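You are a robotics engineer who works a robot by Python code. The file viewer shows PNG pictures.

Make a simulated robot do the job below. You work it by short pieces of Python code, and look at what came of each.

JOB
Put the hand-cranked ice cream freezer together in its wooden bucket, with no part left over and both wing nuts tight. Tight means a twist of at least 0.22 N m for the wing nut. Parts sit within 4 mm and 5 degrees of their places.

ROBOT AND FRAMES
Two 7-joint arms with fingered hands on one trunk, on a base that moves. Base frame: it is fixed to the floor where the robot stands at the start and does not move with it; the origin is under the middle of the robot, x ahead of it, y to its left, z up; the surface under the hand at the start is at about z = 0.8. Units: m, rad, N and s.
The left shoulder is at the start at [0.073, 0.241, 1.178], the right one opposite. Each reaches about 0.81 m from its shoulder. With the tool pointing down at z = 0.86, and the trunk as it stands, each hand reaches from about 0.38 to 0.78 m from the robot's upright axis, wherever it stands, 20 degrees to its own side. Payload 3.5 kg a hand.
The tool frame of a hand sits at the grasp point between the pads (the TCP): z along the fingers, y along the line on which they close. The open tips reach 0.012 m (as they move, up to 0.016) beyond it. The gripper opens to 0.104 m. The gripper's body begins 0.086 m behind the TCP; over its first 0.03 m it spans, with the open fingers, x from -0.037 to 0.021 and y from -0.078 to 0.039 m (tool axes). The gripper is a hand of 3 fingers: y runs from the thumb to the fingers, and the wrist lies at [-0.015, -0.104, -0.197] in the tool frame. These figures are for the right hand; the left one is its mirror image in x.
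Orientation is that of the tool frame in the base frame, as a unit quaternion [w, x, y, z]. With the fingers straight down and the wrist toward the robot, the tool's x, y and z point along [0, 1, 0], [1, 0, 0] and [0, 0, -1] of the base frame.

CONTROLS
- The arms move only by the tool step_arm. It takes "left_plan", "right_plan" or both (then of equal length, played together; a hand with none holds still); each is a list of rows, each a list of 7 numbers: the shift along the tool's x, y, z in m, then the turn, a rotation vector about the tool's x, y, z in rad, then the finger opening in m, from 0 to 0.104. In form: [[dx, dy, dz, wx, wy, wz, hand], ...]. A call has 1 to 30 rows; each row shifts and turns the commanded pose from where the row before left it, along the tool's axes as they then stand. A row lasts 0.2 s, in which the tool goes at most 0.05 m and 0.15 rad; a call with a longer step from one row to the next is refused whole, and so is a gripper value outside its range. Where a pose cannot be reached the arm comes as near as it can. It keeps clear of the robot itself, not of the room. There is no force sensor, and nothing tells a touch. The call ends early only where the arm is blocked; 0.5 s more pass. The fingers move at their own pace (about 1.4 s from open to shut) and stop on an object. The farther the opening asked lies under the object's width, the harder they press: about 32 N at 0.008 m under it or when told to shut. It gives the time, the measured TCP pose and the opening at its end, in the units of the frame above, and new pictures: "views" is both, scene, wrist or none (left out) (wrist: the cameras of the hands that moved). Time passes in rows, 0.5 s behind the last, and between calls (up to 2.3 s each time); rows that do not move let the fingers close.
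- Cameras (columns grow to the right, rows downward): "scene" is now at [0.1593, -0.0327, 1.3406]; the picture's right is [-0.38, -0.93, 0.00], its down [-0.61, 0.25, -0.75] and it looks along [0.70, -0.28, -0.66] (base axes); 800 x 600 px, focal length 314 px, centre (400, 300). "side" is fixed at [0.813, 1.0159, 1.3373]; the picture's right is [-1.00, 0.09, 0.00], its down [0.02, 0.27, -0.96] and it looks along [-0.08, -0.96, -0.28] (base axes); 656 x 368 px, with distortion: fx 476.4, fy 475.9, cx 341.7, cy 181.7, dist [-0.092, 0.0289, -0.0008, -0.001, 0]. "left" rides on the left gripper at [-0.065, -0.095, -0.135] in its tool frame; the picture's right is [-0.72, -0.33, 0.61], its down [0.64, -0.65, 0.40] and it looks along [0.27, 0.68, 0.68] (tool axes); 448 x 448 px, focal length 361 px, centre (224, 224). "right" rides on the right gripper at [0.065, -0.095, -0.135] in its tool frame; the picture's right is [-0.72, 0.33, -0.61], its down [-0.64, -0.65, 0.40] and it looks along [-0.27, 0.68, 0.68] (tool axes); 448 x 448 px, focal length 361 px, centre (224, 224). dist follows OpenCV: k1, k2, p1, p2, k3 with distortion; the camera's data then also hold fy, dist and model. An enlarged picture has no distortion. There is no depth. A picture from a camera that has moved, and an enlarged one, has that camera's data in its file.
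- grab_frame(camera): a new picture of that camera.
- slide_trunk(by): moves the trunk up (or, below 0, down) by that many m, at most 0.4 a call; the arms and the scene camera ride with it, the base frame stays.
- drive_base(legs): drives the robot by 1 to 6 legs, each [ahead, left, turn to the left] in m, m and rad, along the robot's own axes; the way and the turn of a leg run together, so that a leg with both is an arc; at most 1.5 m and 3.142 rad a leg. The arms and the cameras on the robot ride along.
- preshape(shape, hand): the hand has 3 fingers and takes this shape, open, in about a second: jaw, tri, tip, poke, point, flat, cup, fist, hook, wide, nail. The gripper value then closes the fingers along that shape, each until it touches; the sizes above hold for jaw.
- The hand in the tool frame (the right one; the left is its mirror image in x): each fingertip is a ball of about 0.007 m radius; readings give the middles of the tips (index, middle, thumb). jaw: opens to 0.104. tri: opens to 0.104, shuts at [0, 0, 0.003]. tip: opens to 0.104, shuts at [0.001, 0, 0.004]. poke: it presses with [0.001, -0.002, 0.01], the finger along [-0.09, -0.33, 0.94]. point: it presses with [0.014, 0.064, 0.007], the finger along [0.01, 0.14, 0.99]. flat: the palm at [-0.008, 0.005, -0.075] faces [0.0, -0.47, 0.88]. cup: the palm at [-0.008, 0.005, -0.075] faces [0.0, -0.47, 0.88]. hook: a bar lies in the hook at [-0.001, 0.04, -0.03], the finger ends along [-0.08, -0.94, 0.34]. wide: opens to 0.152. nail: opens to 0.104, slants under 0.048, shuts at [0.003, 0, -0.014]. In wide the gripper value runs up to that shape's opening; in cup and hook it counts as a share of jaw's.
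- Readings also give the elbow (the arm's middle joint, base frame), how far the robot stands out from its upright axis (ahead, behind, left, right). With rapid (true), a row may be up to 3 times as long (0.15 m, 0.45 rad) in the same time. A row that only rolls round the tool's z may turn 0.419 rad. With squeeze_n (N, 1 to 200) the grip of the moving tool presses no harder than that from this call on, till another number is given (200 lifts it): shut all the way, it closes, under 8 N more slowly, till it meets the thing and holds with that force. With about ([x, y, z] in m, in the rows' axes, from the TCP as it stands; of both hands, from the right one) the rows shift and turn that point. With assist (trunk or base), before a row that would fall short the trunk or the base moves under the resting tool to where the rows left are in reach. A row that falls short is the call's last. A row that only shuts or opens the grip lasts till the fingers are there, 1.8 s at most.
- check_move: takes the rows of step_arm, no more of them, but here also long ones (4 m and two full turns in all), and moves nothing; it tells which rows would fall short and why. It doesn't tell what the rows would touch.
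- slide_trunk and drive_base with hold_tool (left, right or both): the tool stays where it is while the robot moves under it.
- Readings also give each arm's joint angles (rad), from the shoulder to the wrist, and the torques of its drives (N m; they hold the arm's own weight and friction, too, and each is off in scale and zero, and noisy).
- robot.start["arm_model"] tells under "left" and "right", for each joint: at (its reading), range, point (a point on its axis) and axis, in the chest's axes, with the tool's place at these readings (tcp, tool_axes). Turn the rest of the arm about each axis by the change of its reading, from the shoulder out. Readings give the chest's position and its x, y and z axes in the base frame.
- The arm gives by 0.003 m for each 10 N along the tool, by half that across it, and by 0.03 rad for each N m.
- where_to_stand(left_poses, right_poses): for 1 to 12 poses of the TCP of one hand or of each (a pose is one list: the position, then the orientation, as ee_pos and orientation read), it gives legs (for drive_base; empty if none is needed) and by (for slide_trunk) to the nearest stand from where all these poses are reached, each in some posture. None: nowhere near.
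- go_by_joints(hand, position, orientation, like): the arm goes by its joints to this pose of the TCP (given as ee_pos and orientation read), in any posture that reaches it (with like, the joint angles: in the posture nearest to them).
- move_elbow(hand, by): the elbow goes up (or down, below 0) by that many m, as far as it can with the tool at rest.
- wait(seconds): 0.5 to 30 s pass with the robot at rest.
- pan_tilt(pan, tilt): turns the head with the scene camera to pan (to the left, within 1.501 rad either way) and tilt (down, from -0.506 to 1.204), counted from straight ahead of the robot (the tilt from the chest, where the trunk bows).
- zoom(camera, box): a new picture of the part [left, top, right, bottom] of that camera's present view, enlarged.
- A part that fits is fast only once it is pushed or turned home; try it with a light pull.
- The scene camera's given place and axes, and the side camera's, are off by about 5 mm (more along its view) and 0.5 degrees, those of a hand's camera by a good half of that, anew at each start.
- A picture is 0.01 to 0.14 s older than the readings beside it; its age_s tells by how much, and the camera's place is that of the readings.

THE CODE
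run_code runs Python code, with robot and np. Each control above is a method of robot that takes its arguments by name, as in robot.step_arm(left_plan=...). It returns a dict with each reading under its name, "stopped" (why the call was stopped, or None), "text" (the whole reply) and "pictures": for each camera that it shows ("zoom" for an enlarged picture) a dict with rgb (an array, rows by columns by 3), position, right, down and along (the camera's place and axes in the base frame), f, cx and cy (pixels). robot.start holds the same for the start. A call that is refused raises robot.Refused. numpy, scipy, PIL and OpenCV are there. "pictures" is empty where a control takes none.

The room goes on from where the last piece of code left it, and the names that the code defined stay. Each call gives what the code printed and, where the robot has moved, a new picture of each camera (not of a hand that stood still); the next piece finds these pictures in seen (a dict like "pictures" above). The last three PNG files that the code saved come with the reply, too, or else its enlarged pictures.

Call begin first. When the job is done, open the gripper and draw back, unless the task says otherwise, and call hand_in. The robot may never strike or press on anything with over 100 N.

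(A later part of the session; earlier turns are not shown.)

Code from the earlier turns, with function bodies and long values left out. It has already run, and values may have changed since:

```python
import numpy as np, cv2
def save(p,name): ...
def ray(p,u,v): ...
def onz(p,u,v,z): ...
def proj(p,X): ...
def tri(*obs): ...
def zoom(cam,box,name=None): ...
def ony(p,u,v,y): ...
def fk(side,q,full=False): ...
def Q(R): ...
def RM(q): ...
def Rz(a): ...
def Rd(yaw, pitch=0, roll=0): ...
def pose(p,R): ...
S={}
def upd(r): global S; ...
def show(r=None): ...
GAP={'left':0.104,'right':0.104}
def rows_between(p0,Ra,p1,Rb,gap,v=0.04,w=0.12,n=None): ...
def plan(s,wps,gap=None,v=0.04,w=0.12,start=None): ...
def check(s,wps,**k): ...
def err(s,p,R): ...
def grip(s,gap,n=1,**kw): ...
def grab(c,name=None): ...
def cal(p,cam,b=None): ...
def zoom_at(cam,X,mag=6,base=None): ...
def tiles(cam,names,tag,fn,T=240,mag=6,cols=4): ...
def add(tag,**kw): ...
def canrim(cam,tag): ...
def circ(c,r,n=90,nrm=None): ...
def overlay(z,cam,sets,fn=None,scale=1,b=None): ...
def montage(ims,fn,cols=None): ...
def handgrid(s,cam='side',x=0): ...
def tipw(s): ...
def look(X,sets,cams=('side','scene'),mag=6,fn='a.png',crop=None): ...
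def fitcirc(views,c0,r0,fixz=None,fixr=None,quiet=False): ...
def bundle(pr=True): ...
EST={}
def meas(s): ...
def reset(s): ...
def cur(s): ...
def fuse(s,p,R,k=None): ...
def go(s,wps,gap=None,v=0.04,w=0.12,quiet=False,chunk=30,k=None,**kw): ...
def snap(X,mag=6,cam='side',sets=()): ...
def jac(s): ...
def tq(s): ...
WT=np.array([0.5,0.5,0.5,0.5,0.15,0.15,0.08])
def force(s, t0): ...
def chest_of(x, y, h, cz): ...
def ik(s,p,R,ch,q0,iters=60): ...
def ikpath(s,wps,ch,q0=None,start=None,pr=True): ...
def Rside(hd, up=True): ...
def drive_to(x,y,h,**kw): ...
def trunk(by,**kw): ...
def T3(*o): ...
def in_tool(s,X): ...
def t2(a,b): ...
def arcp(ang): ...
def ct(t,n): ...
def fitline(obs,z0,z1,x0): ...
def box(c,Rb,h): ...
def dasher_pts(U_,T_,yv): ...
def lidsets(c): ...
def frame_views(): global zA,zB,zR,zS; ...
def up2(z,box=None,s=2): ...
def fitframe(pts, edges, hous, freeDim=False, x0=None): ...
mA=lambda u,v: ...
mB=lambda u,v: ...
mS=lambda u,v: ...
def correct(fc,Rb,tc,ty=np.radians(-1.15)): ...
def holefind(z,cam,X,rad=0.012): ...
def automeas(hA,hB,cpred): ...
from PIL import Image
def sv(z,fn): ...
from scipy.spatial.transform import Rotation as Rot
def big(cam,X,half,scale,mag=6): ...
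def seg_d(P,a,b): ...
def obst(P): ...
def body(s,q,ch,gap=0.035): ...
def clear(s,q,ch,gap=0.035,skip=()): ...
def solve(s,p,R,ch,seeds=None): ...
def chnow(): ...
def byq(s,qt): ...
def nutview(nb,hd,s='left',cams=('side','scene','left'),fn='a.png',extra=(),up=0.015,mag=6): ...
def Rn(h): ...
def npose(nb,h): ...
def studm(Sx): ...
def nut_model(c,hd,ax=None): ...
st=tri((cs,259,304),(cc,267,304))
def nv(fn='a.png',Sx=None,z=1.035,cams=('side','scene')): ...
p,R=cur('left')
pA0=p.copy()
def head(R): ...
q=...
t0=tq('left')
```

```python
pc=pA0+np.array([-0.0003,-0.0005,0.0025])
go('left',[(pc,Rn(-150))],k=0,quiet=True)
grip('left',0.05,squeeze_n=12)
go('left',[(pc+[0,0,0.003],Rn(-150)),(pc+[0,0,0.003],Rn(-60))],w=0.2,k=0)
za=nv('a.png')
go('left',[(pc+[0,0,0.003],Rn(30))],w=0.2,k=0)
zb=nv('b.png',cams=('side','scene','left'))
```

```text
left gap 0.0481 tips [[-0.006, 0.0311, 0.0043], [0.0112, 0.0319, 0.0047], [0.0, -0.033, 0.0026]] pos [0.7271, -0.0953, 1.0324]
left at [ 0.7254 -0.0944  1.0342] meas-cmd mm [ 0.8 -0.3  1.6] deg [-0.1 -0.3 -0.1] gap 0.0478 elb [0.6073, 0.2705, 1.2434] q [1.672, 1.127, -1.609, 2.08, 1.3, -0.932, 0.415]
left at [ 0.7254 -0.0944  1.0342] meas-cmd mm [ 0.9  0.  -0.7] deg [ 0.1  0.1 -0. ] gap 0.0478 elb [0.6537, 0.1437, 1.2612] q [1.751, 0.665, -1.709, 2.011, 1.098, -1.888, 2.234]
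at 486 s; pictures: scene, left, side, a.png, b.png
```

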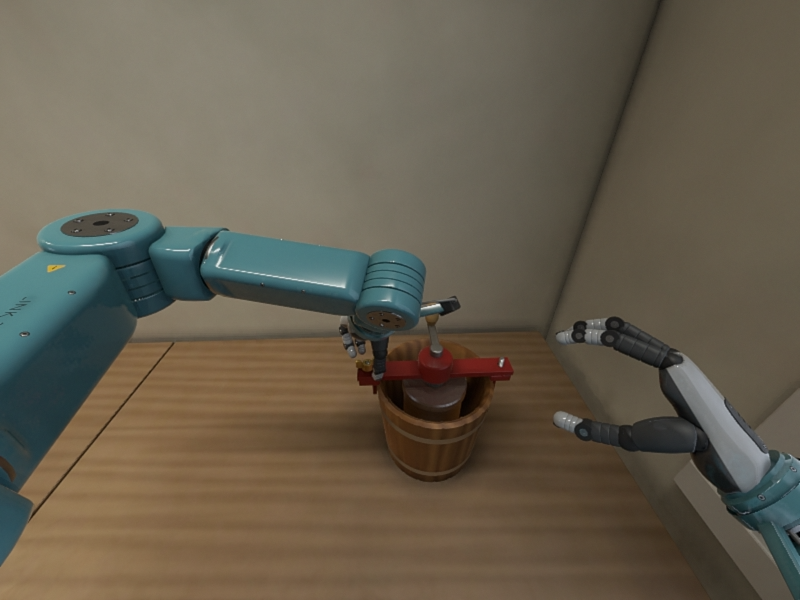

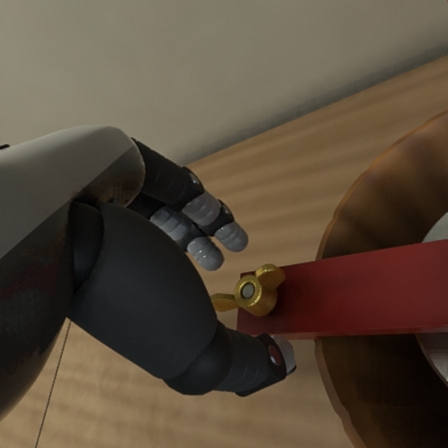

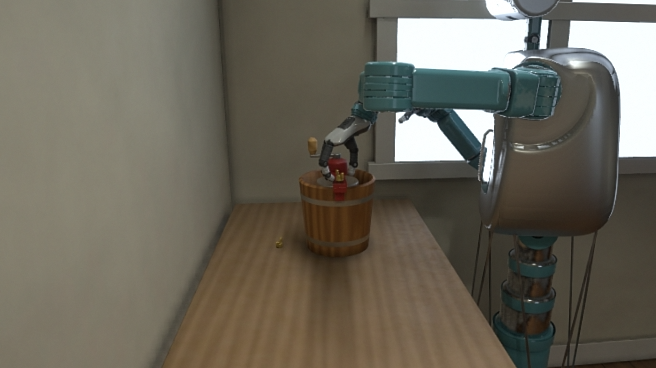

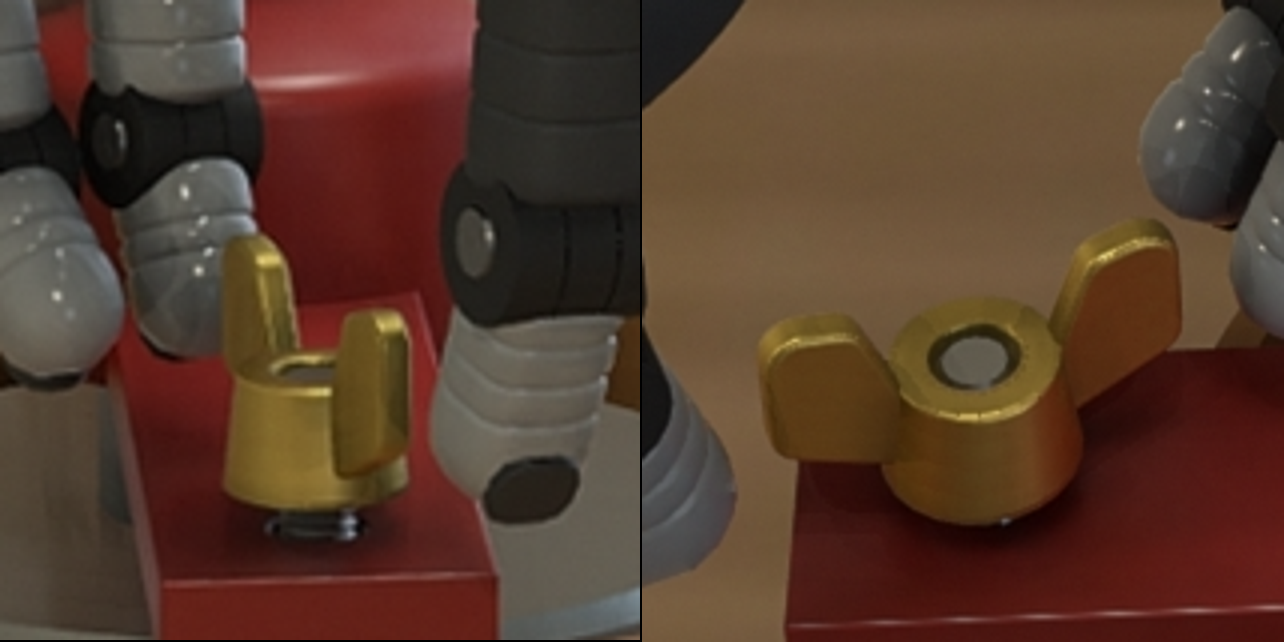

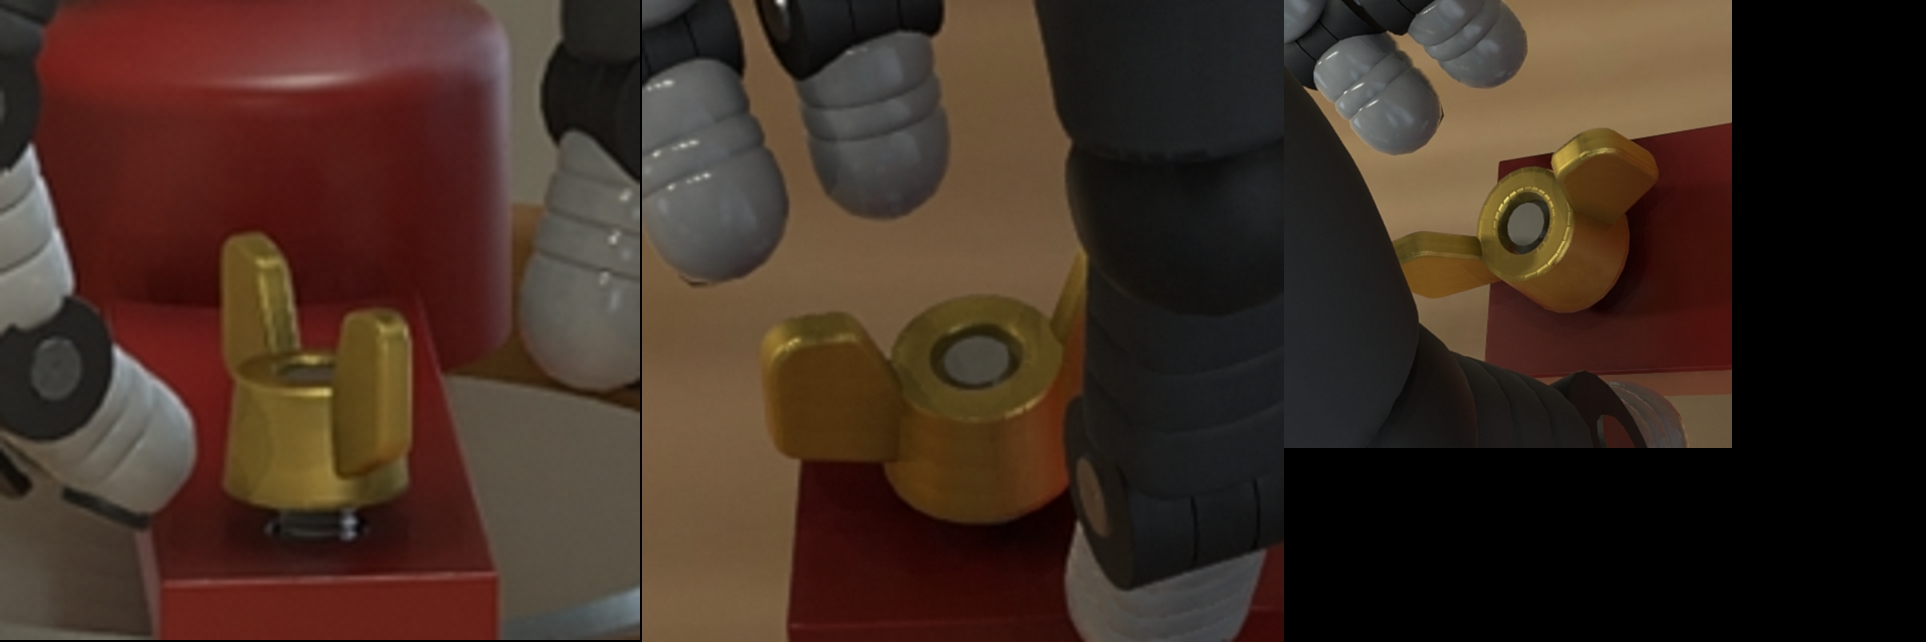

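```python
PROF=np.array([[0.0075,0.003],[0.0085,0.003],[0.020,0.0085],[0.020,0.0195],[0.018,0.0212],[0.0125,0.0203],[0.0075,0.012]])
def nutsil(cp,shape,c,hd):
    M=np.zeros(shape[:2],np.uint8); Rn_=Rz(np.radians(hd))
    parts=[np.vstack([circ([0,0,0],0.009,24),circ([0,0,0.012],0.0075,24)])]
    for sg in (1,-1): parts.append(np.array([[sg*r_,t,z_] for r_,z_ in PROF for t in(-0.0015,0.0015)]))
    for P in parts:
        uv=proj(cp,P@Rn_.T+c); cv2.fillConvexPoly(M,cv2.convexHull(np.round((uv-0.5)*8).astype(np.int32)),1,shift=3)
    return M
def brass(rgb):
    h=cv2.cvtColor(rgb.astype(np.uint8),cv2.COLOR_RGB2HSV).astype(int)
    return ((h[...,0]>=13)&(h[...,0]<=30)&(h[...,1]>=165)&(h[...,2]>40)).astype(np.uint8)
from scipy.optimize import minimize
def nutfit(zd,c0,hd0=None,free='z',fn=None):
    V=[(cal(z,k),brass(z['rgb']),k) for k,z in zd.items()]
    def sc(x):
        c=np.array(c0)+np.array(x[1:])*1e-3; s_=0
        for cp,m,k in V:
            M=nutsil(cp,m.shape,c,x[0]); s_+=(M&m).sum()/max(1,(M|m).sum())
        return -s_/len(V)
    hs=np.arange(0,180,8) if hd0 is None else hd0+np.arange(-24,25,8)
    h=min(hs,key=lambda h_:sc([h_,0,0,0]))
    r=minimize(sc,[h,0,0,0],method='Nelder-Mead',options=dict(initial_simplex=np.array([[h,0,0,0],[h+5,0,0,0],[h,1,0,0],[h,0,1,0],[h,0,0,-1]]),xatol=0.03,fatol=1e-4,maxfev=250))
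    c=np.array(c0)+r.x[1:]*1e-3
    if fn: montage([overlay(z,k,nut_model(c,r.x[0])) for k,z in zd.items()],fn)
    return r.x[0]%180,c,-r.fun
hdn,cn,s_=nutfit(za,[*st[0][:2],1.0175],fn='a.png'); print(hdn,cn,s_)
montage([Image.fromarray(brass(z['rgb'])*255) for z in za.values()],'b.png')
```

```text
108.54625604720692 [ 0.7262 -0.094   1.0178] 0.6377601516388227
at 486 s; pictures: a.png, b.png
```

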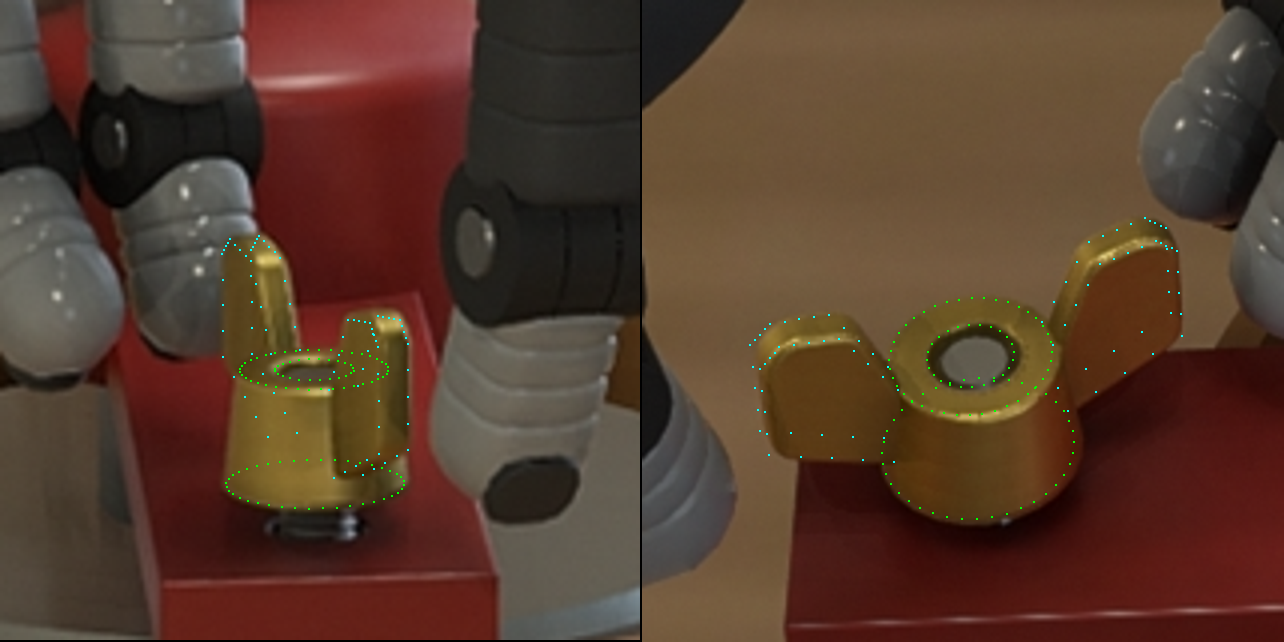

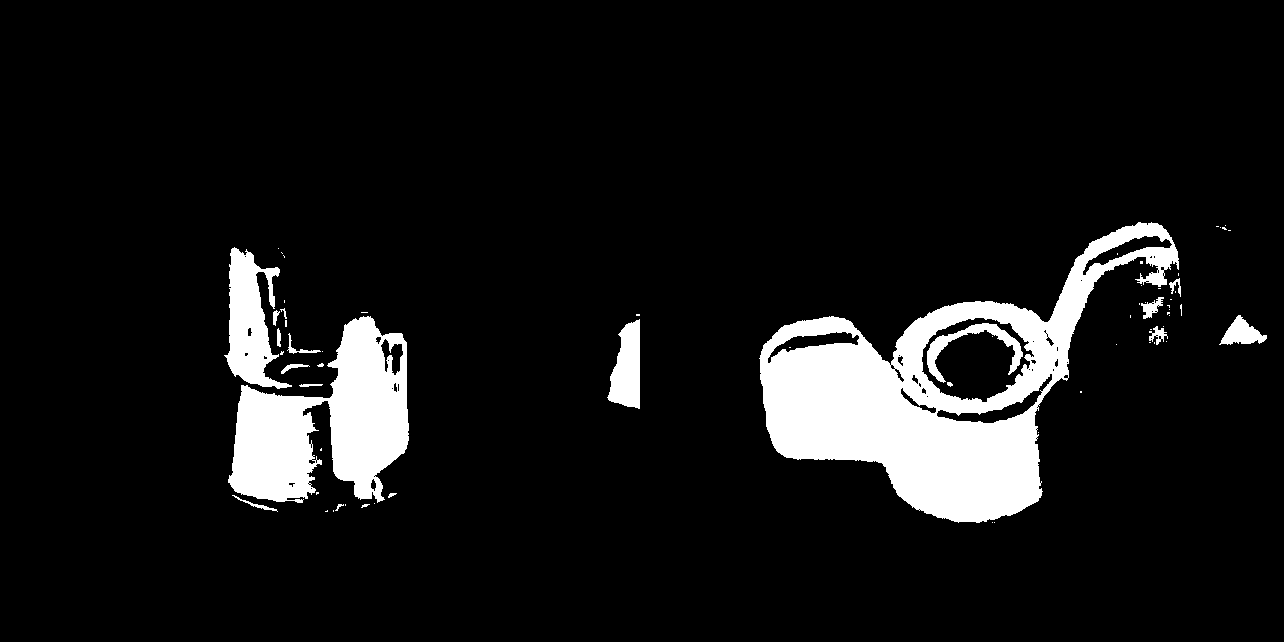

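```python
LOG=[]
def wrench(s,dt):
    Jv,Jw=jac(s); J=np.c_[Jv,Jw]; return -np.linalg.lstsq(J/WT[:,None],dt/WT,rcond=None)[0]
def stroke(pxy,zn,hs,sq=12,tag='',pitch=0.00125,w=0.15,pr=False):
    z0=zn+0.0142
    go('left',[(np.array([*pxy,z0]),Rn(hs[0]))],v=0.003,w=0.2,k=0,quiet=True)
    grip('left',0.0,squeeze_n=sq)
    for h in hs[1:]:
        r=go('left',[(np.array([*pxy,z0-(hs[0]-h)/360*pitch]),Rn(h))],w=w,k=0,quiet=True)
        e=meas('left')[0]-cur('left')[0]; LOG.append((tag,h,tq('left'),np.array(S['left_joint angles']),S['left_finger_gap']))
        print('  h',h,'err',np.round(e*1000,1),round(head(meas('left')[1])-h,1),'tq',tq('left'),'gap',S['left_finger_gap'],r['stopped'] or '')
        if r['stopped']: return False
    return True
def back(pxy,zn,Sx,hd_pred,hview=-60,fn='a.png',cams=('side','scene')):
    p,R=cur('left'); grip('left',0.05,squeeze_n=12)
    z=zn+0.0175
    go('left',[(np.array([*pxy,z]),R),(np.array([*pxy,z]),Rn(hview))],w=0.25,k=0,quiet=True)
    zd=nv(fn,Sx,cams=cams); hd,c,s_=nutfit(zd,[*Sx,zn],hd_pred); print('NUT hd',round(hd,1),'c',np.round(c,4),round(s_,2)); return hd,c
pxyA=pc[:2].copy(); SAx=np.array([0.7261,-0.094]); zn=1.0178
for i in range(2):
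    h0=(hdn-80+90)%180-90
    print('start',h0)
    if not(15<h0<38): break
    ok=stroke(pxyA,zn,[h0,0,-30,-60,-90,-120,-150],tag='A%d'%i)
    hdn,cn=back(pxyA,zn-0.0006,SAx,110); zn=cn[2]
    if not ok: break
```

```text
start 28.546256047206924
left gap 0.0084 tips [[-0.005, 0.0114, 0.0035], [0.011, 0.0107, 0.0044], [-0.0004, -0.0118, 0.0026]] pos [0.7269, -0.0949, 1.0323]
  h 0 err [ 0.9 -0.3  0.7] 0.2 tq [10.78  0.17  5.34 -1.25 -0.77  0.   -0.04] gap 0.0075 
  h -30 err [ 1.3 -0.3  0.5] -0.1 tq [10.64 -0.06  5.78 -1.76 -0.98  0.36  0.02] gap 0.0075 
  h -60 err [ 1.8 -0.3  0.5] 0.3 tq [10.31 -1.08  6.27 -2.91 -0.88  0.69 -0.09] gap 0.0076 
  h -90 err [0.1 1.1 1.7] -0.0 tq [10.5  -1.46  6.68 -1.94  0.12  0.98 -0.1 ] gap 0.0075 
  h -120 err [0.3 2.4 0.5] -0.0 tq [12.21 -1.29  6.85 -1.75  0.34  1.34 -0.23] gap 0.0075 
  h -150 err [2.1 2.7 1. ] 0.5 tq [13.42 -1.5   6.17 -1.57  0.66  0.91 -0.2 ] gap 0.0076 
left gap 0.0476 tips [[-0.0061, 0.0324, 0.0044], [0.011, 0.0307, 0.0047], [0.0002, -0.0331, 0.0028]] pos [0.7264, -0.0948, 1.033]
NUT hd 110.9 c [ 0.7263 -0.0939  1.0169] 0.63
start 30.925002885733676
left gap 0.0067 tips [[-0.0055, 0.0103, 0.004], [0.0115, 0.008, 0.0055], [-0.0003, -0.0138, 0.0022]] pos [0.7286, -0.0942, 1.0303]
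  h 0 err [ 2.8  0.  -0.8] 0.4 tq [10.71 -0.79  5.04 -0.3  -0.01  0.25 -0.06] gap 0.0066 
  h -30 err [ 2.1 -0.1  0.1] 0.2 tq [ 9.39 -1.12  4.91 -0.81 -0.16  0.26  0.04] gap 0.0058 
  h -60 err [ 1.5 -0.7  1.7] -0.1 tq [ 9.57 -0.52  5.37 -2.07 -0.43  0.14 -0.06] gap 0.0068 
  h -90 err [1.4 0.2 1.3] 0.1 tq [10.77 -1.1   5.32 -1.33  0.25  0.31 -0.01] gap 0.0054 
  h -120 err [1.3 0.5 1.4] 0.3 tq [13.37 -0.54  6.51 -1.54  0.32  0.72 -0.03] gap 0.007 
  h -150 err [0.8 0.8 0.9] 0.3 tq [14.25 -1.9   6.33 -1.6   0.69  0.77 -0.18] gap 0.007 
left gap 0.0491 tips [[-0.0062, 0.0318, 0.0035], [0.0104, 0.0318, 0.0035], [0.0001, -0.0336, 0.0029]] pos [0.728, -0.0943, 1.032]
NUT hd 117.3 c [ 0.7264 -0.0939  1.0163] 0.63
at 516 s; pictures: scene, left, side, a.png
```

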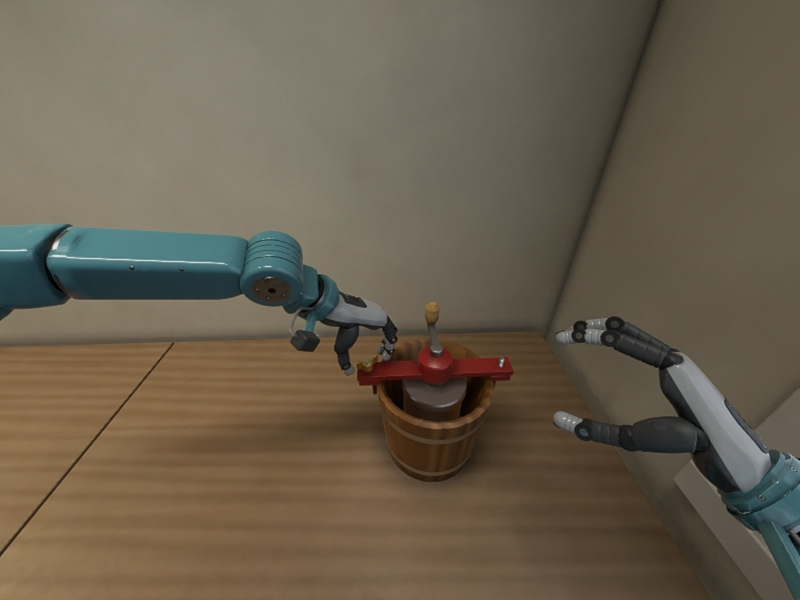

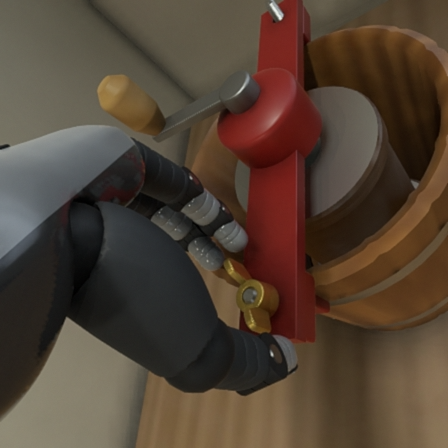

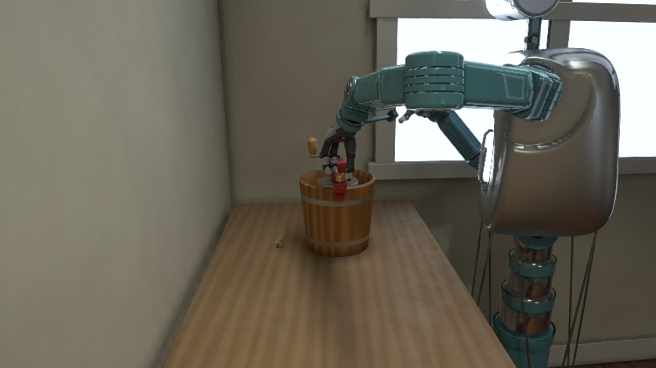

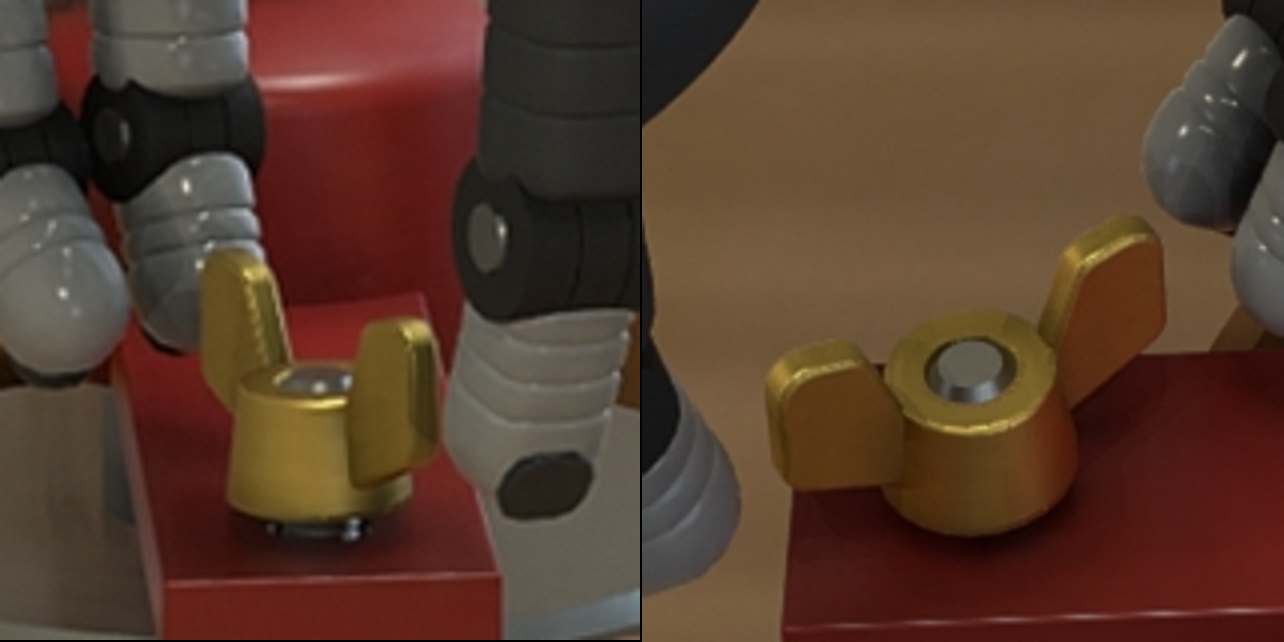

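```python
pxyA=pxyA+np.array([-0.0008,0.0])
for i in range(2,5):
    h0=(hdn-84+90)%180-90
    print('start',h0)
    if not(10<h0<40): break
    ok=stroke(pxyA,zn+0.0005,[min(h0,35),0,-30,-60,-90,-120,-152],tag='A%d'%i,pitch=0.0015)
    hdn,cn=back(pxyA,zn-0.0007,SAx,113); zn=cn[2]
    if not ok or zn<1.0143: break
```

```text
start 33.28927171771356
left gap 0.0079 tips [[-0.0057, 0.0106, 0.0048], [0.0109, 0.0095, 0.0037], [0.0005, -0.0116, 0.0032]] pos [0.727, -0.0954, 1.0325]
  h 0 err [ 2.8 -0.3  1.5] 0.4 tq [ 9.67 -2.14  5.01 -0.41 -0.11  0.39  0.01] gap 0.0064 
  h -30 err [ 2.7 -0.6  1.9] 0.1 tq [10.15 -2.21  5.54 -0.77 -0.22  1.02  0.13] gap 0.0058 
  h -60 err [ 2.8 -0.1  2. ] 0.0 tq [ 8.6  -2.18  5.4  -1.    0.03  0.81  0.02] gap 0.0053 
  h -90 err [2.6 0.  2.4] 0.1 tq [ 9.47 -3.26  6.01 -0.18  1.01  0.7   0.09] gap 0.0045 
  h -120 err [2.1 0.2 4.2] 0.6 tq [10.52 -2.78  6.1  -0.02  1.37  0.31  0.04] gap 0.0045 
  h -152 err [2.4 0.6 4. ] 0.2 tq [11.61 -2.74  5.02 -0.33  1.34  0.31 -0.07] gap 0.0053 
left gap 0.0497 tips [[-0.0058, 0.0317, 0.0045], [0.0122, 0.0321, 0.0037], [0.0001, -0.0345, 0.0036]] pos [0.7254, -0.0941, 1.033]
NUT hd 112.7 c [ 0.7263 -0.0939  1.0157] 0.64
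start 28.69156231726393
left gap 0.0098 tips [[-0.0053, 0.0128, 0.0043], [0.0104, 0.0114, 0.0043], [-0.0005, -0.0113, 0.0028]] pos [0.7263, -0.0955, 1.0334]
  h 0 err [1.2 0.2 6.6] 0.3 tq [ 8.55 -2.3   3.47 -0.69  0.1   1.25  0.06] gap 0.0057 
  h -30 err [1.5 0.6 6.7] 0.6 tq [ 6.77 -3.59  3.24 -0.16  0.56  1.31  0.17] gap 0.0054 
  h -60 err [3.7 0.  6.5] 0.5 tq [ 6.26 -3.85  3.23  0.61  0.61  1.    0.21] gap 0.005 
  h -90 err [ 4.2 -0.2  6.6] 0.2 tq [ 6.87 -3.88  3.62 -0.25  0.57  0.35  0.03] gap 0.0049 
  h -120 err [ 4.2 -0.3  6.6] 0.6 tq [ 7.42 -2.95  3.31  0.05  0.7  -0.03  0.02] gap 0.0051 
  h -152 err [ 3.5 -1.1  6.6] 0.5 tq [ 9.05 -1.19  2.33  0.14  0.35 -0.12  0.  ] gap 0.0051 
left gap 0.0506 tips [[-0.0061, 0.0321, 0.0039], [0.0112, 0.032, 0.003], [0.0007, -0.0327, 0.0027]] pos [0.7262, -0.0943, 1.0335]
NUT hd 131.0 c [ 0.7264 -0.0939  1.0152] 0.62
start 47.04245393936992
at 549 s; pictures: scene, side, a.png
```

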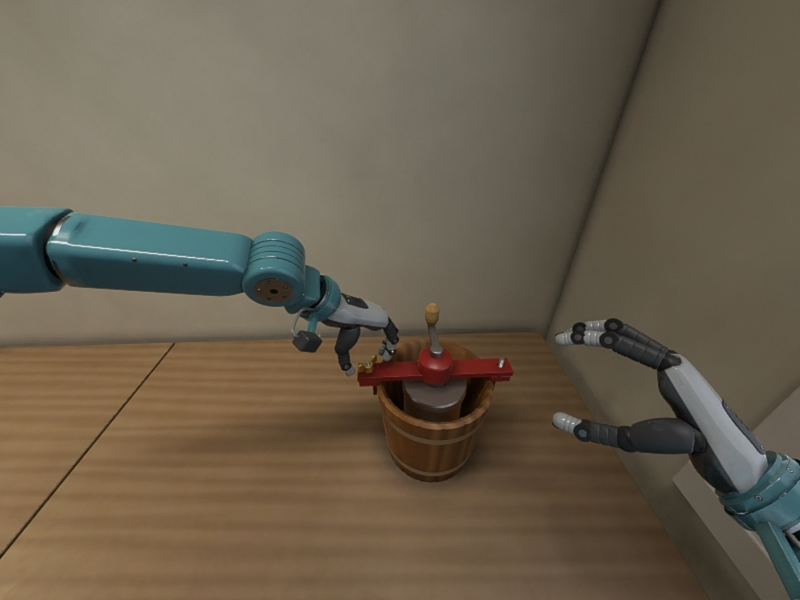

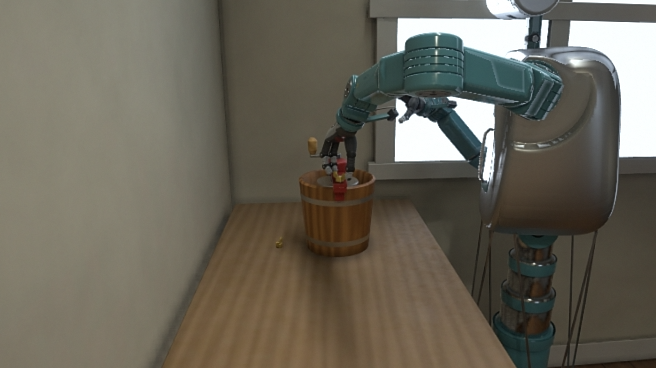

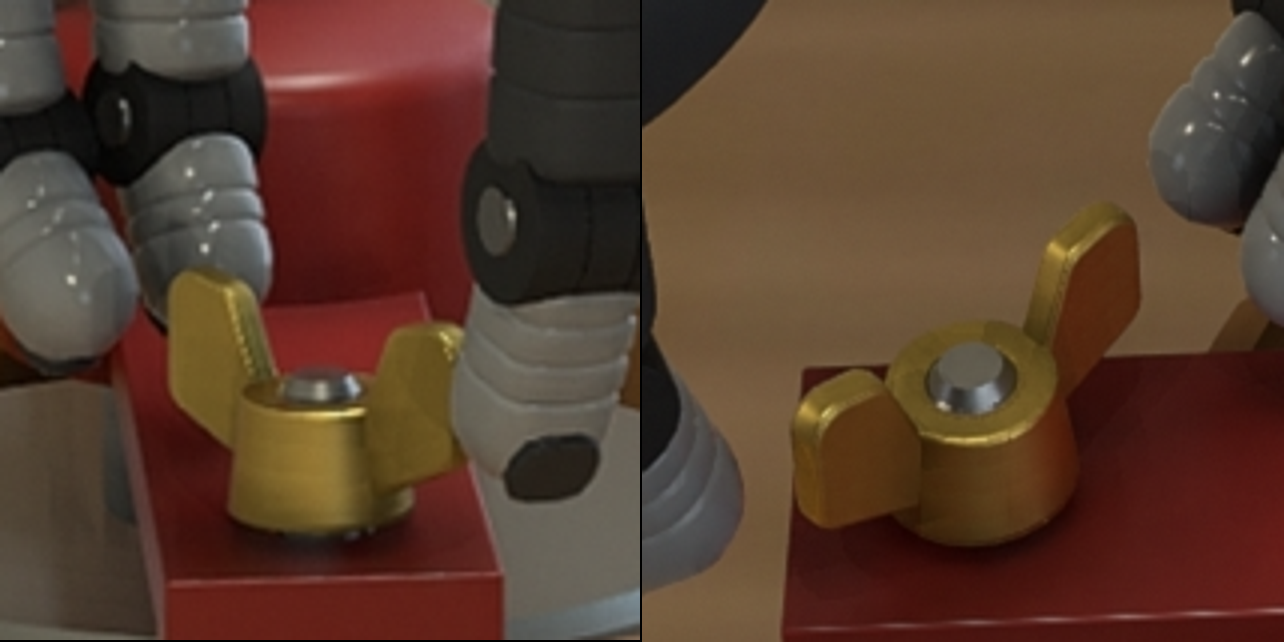

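```python
print(cur('left')[0],meas('left')[0],S['left_elbow'],S['chest position'])
p,R=cur('left')
go('left',[(p+[0,0,0.02],R)],v=0.01,k=0)
upd(robot.move_elbow(hand='left',by=-0.09)); print(S['left_elbow'],S['left_joint angles'])
def sync(s,n=5):
    P=[];Rs=[]
    for i in range(n):
        d=0.002*(1 if i%2==0 else -1) if not(i==n-1 and n%2==1) else 0.0
        upd(robot.step_arm(**{s+'_plan':[[0,0,d,0,0,0,float(GAP[s])],[0,0,0,0,0,0,float(GAP[s])]]}))
        pm,Rm=meas(s); P.append(pm-(Rm[:,2]*0.002 if d>0 else 0)); Rs.append(Rm)
    EST[s]=[np.mean(P,0),Rot.from_matrix(np.array(Rs)).mean().as_matrix(),n]; print('sync',np.round(EST[s][0],4),'sd',np.round(np.std(P,0)*1000,1))
sync('left')
AX=np.array([0.7276,-0.0936])
def cpose(ax,z,h): return (np.array([*ax,z])-Rd(h)@np.array([-0.003,0,0]),Rd(h))
go('left',[cpose(AX,1.05,-60)],gap=0.02,v=0.01,k=0,squeeze_n=40)
grip('left',0.02,n=2)
zd=nv('a.png'); 
print(np.round(tipw('left'),4))
```

```text
[ 0.7246 -0.0944  1.0325] [ 0.726  -0.0947  1.037 ] [0.605, 0.2598, 1.3015] [0.2381, -0.1115, 1.2471]
left at [ 0.7246 -0.0944  1.0525] meas-cmd mm [2.3 0.3 2.9] deg [ 0.5 -0.5  0.3] gap 0.0506 elb [0.602, 0.2628, 1.3039] q [2.124, 1.065, -2.098, 2.077, 1.412, -0.77, 0.466]
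[0.6055, 0.2702, 1.2247] [1.515, 1.11, -1.354, 2.079, 1.307, -1.073, 0.387]
sync [ 0.7268 -0.095   1.0555] sd [0.2 0.7 0.6]
left at [ 0.7302 -0.0921  1.05  ] meas-cmd mm [-2.  -0.3  0. ] deg [0.1 0.  0. ] gap 0.0271 elb [0.6044, 0.2672, 1.2237] q [1.499, 1.121, -1.354, 2.07, 1.316, -1.052, 0.37]
left gap 0.0188 tips [[-0.0061, 0.016, 0.0045], [0.0114, 0.0173, 0.004], [-0.0002, -0.0177, 0.0029]] pos [0.7284, -0.0922, 1.0502]
[[ 0.7329 -0.109   1.0455]
 [ 0.7487 -0.1014  1.046 ]
 [ 0.7212 -0.0769  1.0471]]
at 556 s; pictures: scene, left, side, a.png
```

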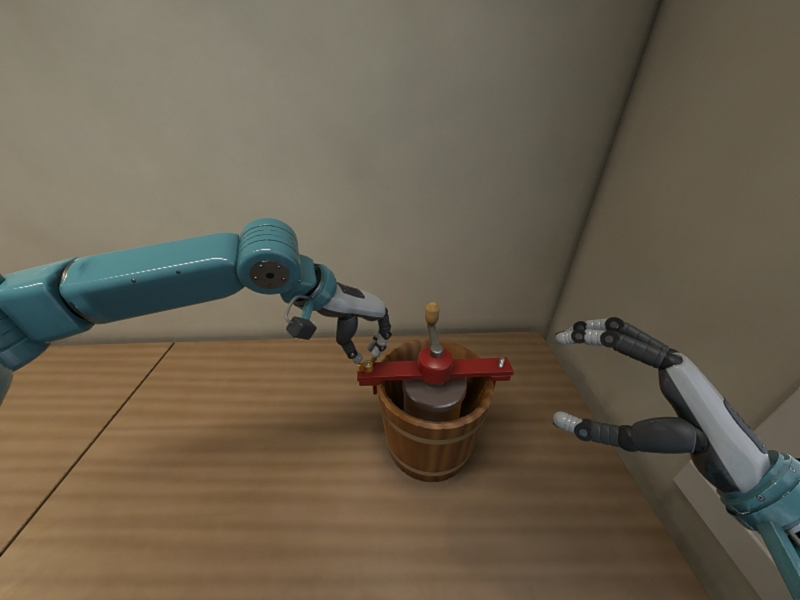

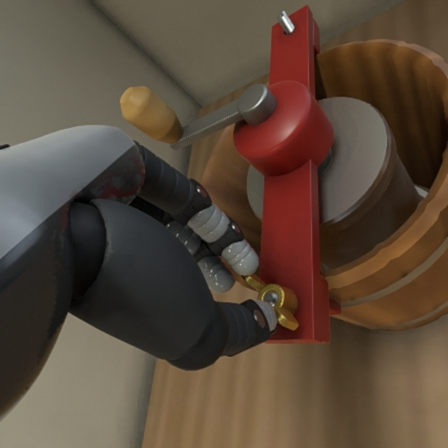

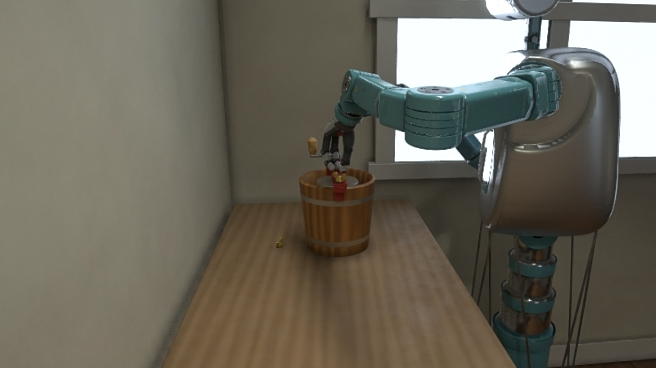

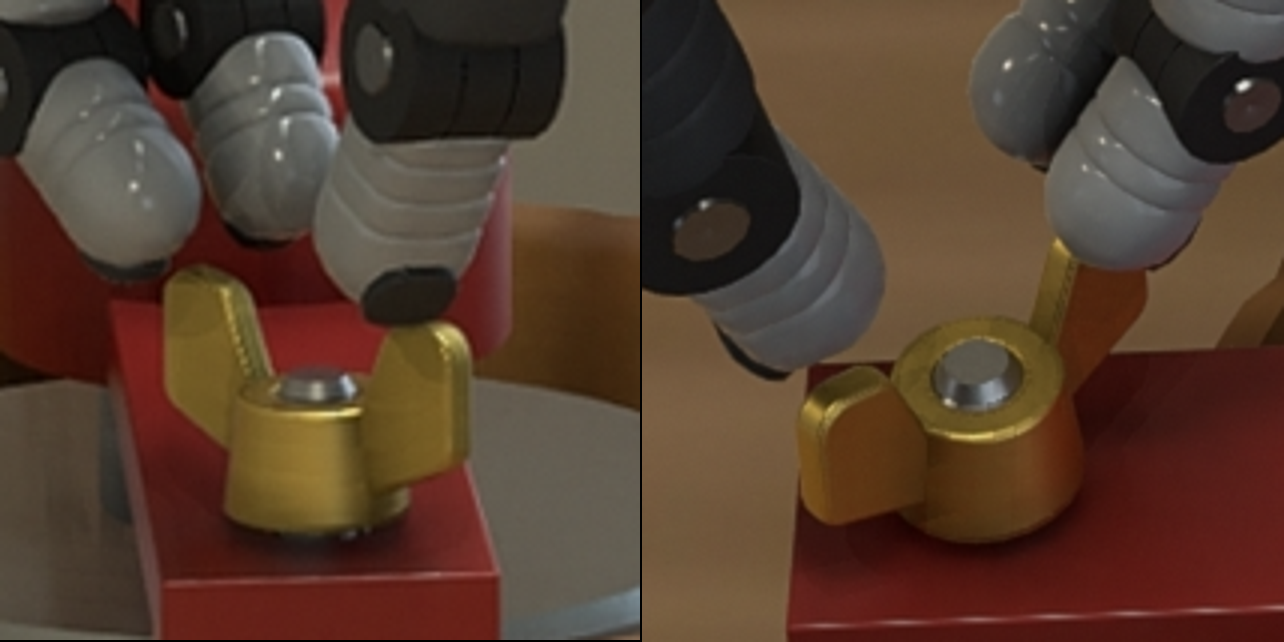

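```python
cs,cc=cal(zd['side'],'side'),cal(zd['scene'],'scene')
vis=[tri((cs,272,175),(cc,475,197)),tri((cs,135,200),(cc,395,97)),tri((cs,388,235),(cc,168,290))]
for v,t in zip(vis,tipw('left')): print(np.round(v[0],4),v[1],np.round((v[0]-t)*1000,1))
stp=tri((cs,319,375),(cc,335,358))[0]; print(stp)
mid=(vis[0][0]+vis[2][0])/2; d=vis[0][0]-vis[2][0]; print(np.round((mid-stp)*1000,1),np.degrees(np.arctan2(d[1],d[0])),np.linalg.norm(d))
```

```text
[ 0.7292 -0.1083  1.0464] [0.0001, 0.0001] [-3.7  0.7  0.9]
[ 0.7436 -0.1008  1.0461] [0.0002, 0.0002] [-5.1  0.6  0.1]
[ 0.7194 -0.0808  1.0467] [0.0006, 0.0006] [-1.7 -3.9 -0.4]
[ 0.726  -0.0944  1.0294]
[-1.6 -0.1 17.2] -70.42712380289446 0.029232451907058043
at 556 s; pictures: none, as the robot has not moved
```

```python
AXc=np.array([0.7286,-0.0936]); CL={}
def cstroke(ax,zn,hd,hend,tag,step=15,hmax=38,stop=None):
    h0=(hd+55-hmax)%180+hmax-180
    p,R=cur('left')
    go('left',[cpose(ax,zn+0.036,head(R)),cpose(ax,zn+0.036,h0)],v=0.01,w=0.2,k=0,quiet=True)
    t0=tq('left')
    go('left',[cpose(ax,zn+0.018,h0)],v=0.008,k=0,quiet=True)
    f=force('left',t0); print('start',round(h0,1),'F',np.round(f,1),'err',np.round((meas('left')[0]-cur('left')[0])*1000,1),'elb',S['left_elbow'])
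    if f[2]>5: print('blocked?'); return False
    CL[tag]=[]
    hs=[h for h in np.arange(30,hend-1,-step) if h<h0-3]; last=tq('left')
    for h in hs:
        r=go('left',[cpose(ax,zn+0.018,h)],w=0.1,k=0,quiet=True)
        t=tq('left'); wr=wrench('left',t-last); last=t
        CL[tag].append((h,t,np.array(S['left_joint angles'])))
        print('  h',h,'err',np.round((meas('left')[0]-cur('left')[0])*1000,1),round(head(meas('left')[1])-h,1),'tq',t,'gap',S['left_finger_gap'],'dMz',round(wr[5],2),r['stopped'] or '')
        if r['stopped'] or (stop and stop(h,t,wr)): return False
    return True
def cback(ax,zn,Sx,hd_pred,hview=-60,fn='a.png',cams=('side','scene'),unw=8):
    p,R=cur('left'); h=head(R)
    go('left',[cpose(ax,p[2],h+unw),cpose(ax,zn+0.040,h+unw),cpose(ax,zn+0.040,hview)],v=0.012,w=0.2,k=0,quiet=True)
    zd=nv(fn,Sx,cams=cams); hd,c,s_=nutfit(zd,[*Sx,zn],hd_pred); print('NUT hd',round(hd,1),'c',np.round(c,4),round(s_,2)); return hd,c
GAP['left']=0.021
ok=cstroke(AXc,zn,hdn,-150,'A5',stop=lambda h,t,wr: wr[5]>0.3)
zd=nv('b.png',cams=('side','scene','left'))
hdn,cn=cback(AXc,zn,SAx,170); zn=cn[2]
```

```text
start 6.0 F [-0.6 -0.3  0.9] err [0.1 0.3 0.5] elb [0.6423, 0.1918, 1.2059]
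  h 0 err [0.  0.4 0.9] 0.3 tq [10.4   1.2   5.11 -0.47 -0.65  0.14  0.02] gap 0.0208 dMz -0.01 
  h -15 err [-0.6 -0.5  1.1] 0.0 tq [ 9.94  1.4   5.6  -1.2  -0.7   0.26 -0.05] gap 0.0209 dMz 0.23 
  h -30 err [-0.9 -0.4  0.7] 0.0 tq [ 9.58  1.88  5.87 -1.1  -0.7   0.34 -0.09] gap 0.0226 dMz 0.24 
  h -45 err [-1.5  0.5  1.1] 0.2 tq [ 9.68  2.02  5.75 -1.23 -0.63  0.34  0.  ] gap 0.0204 dMz -0.03 
  h -60 err [-2.  -0.2  1.3] 0.0 tq [10.12  1.54  5.62 -0.44  0.05  0.47  0.05] gap 0.0196 dMz 0.28 
  h -75 err [-1.7 -0.8  0.3] 0.2 tq [ 9.45  0.98  5.8  -0.9   0.13  0.43  0.  ] gap 0.0195 dMz 0.42 
NUT hd 4.7 c [ 0.7261 -0.0939  1.015 ] 0.24
at 566 s; pictures: scene, left, side, b.png, a.png
```

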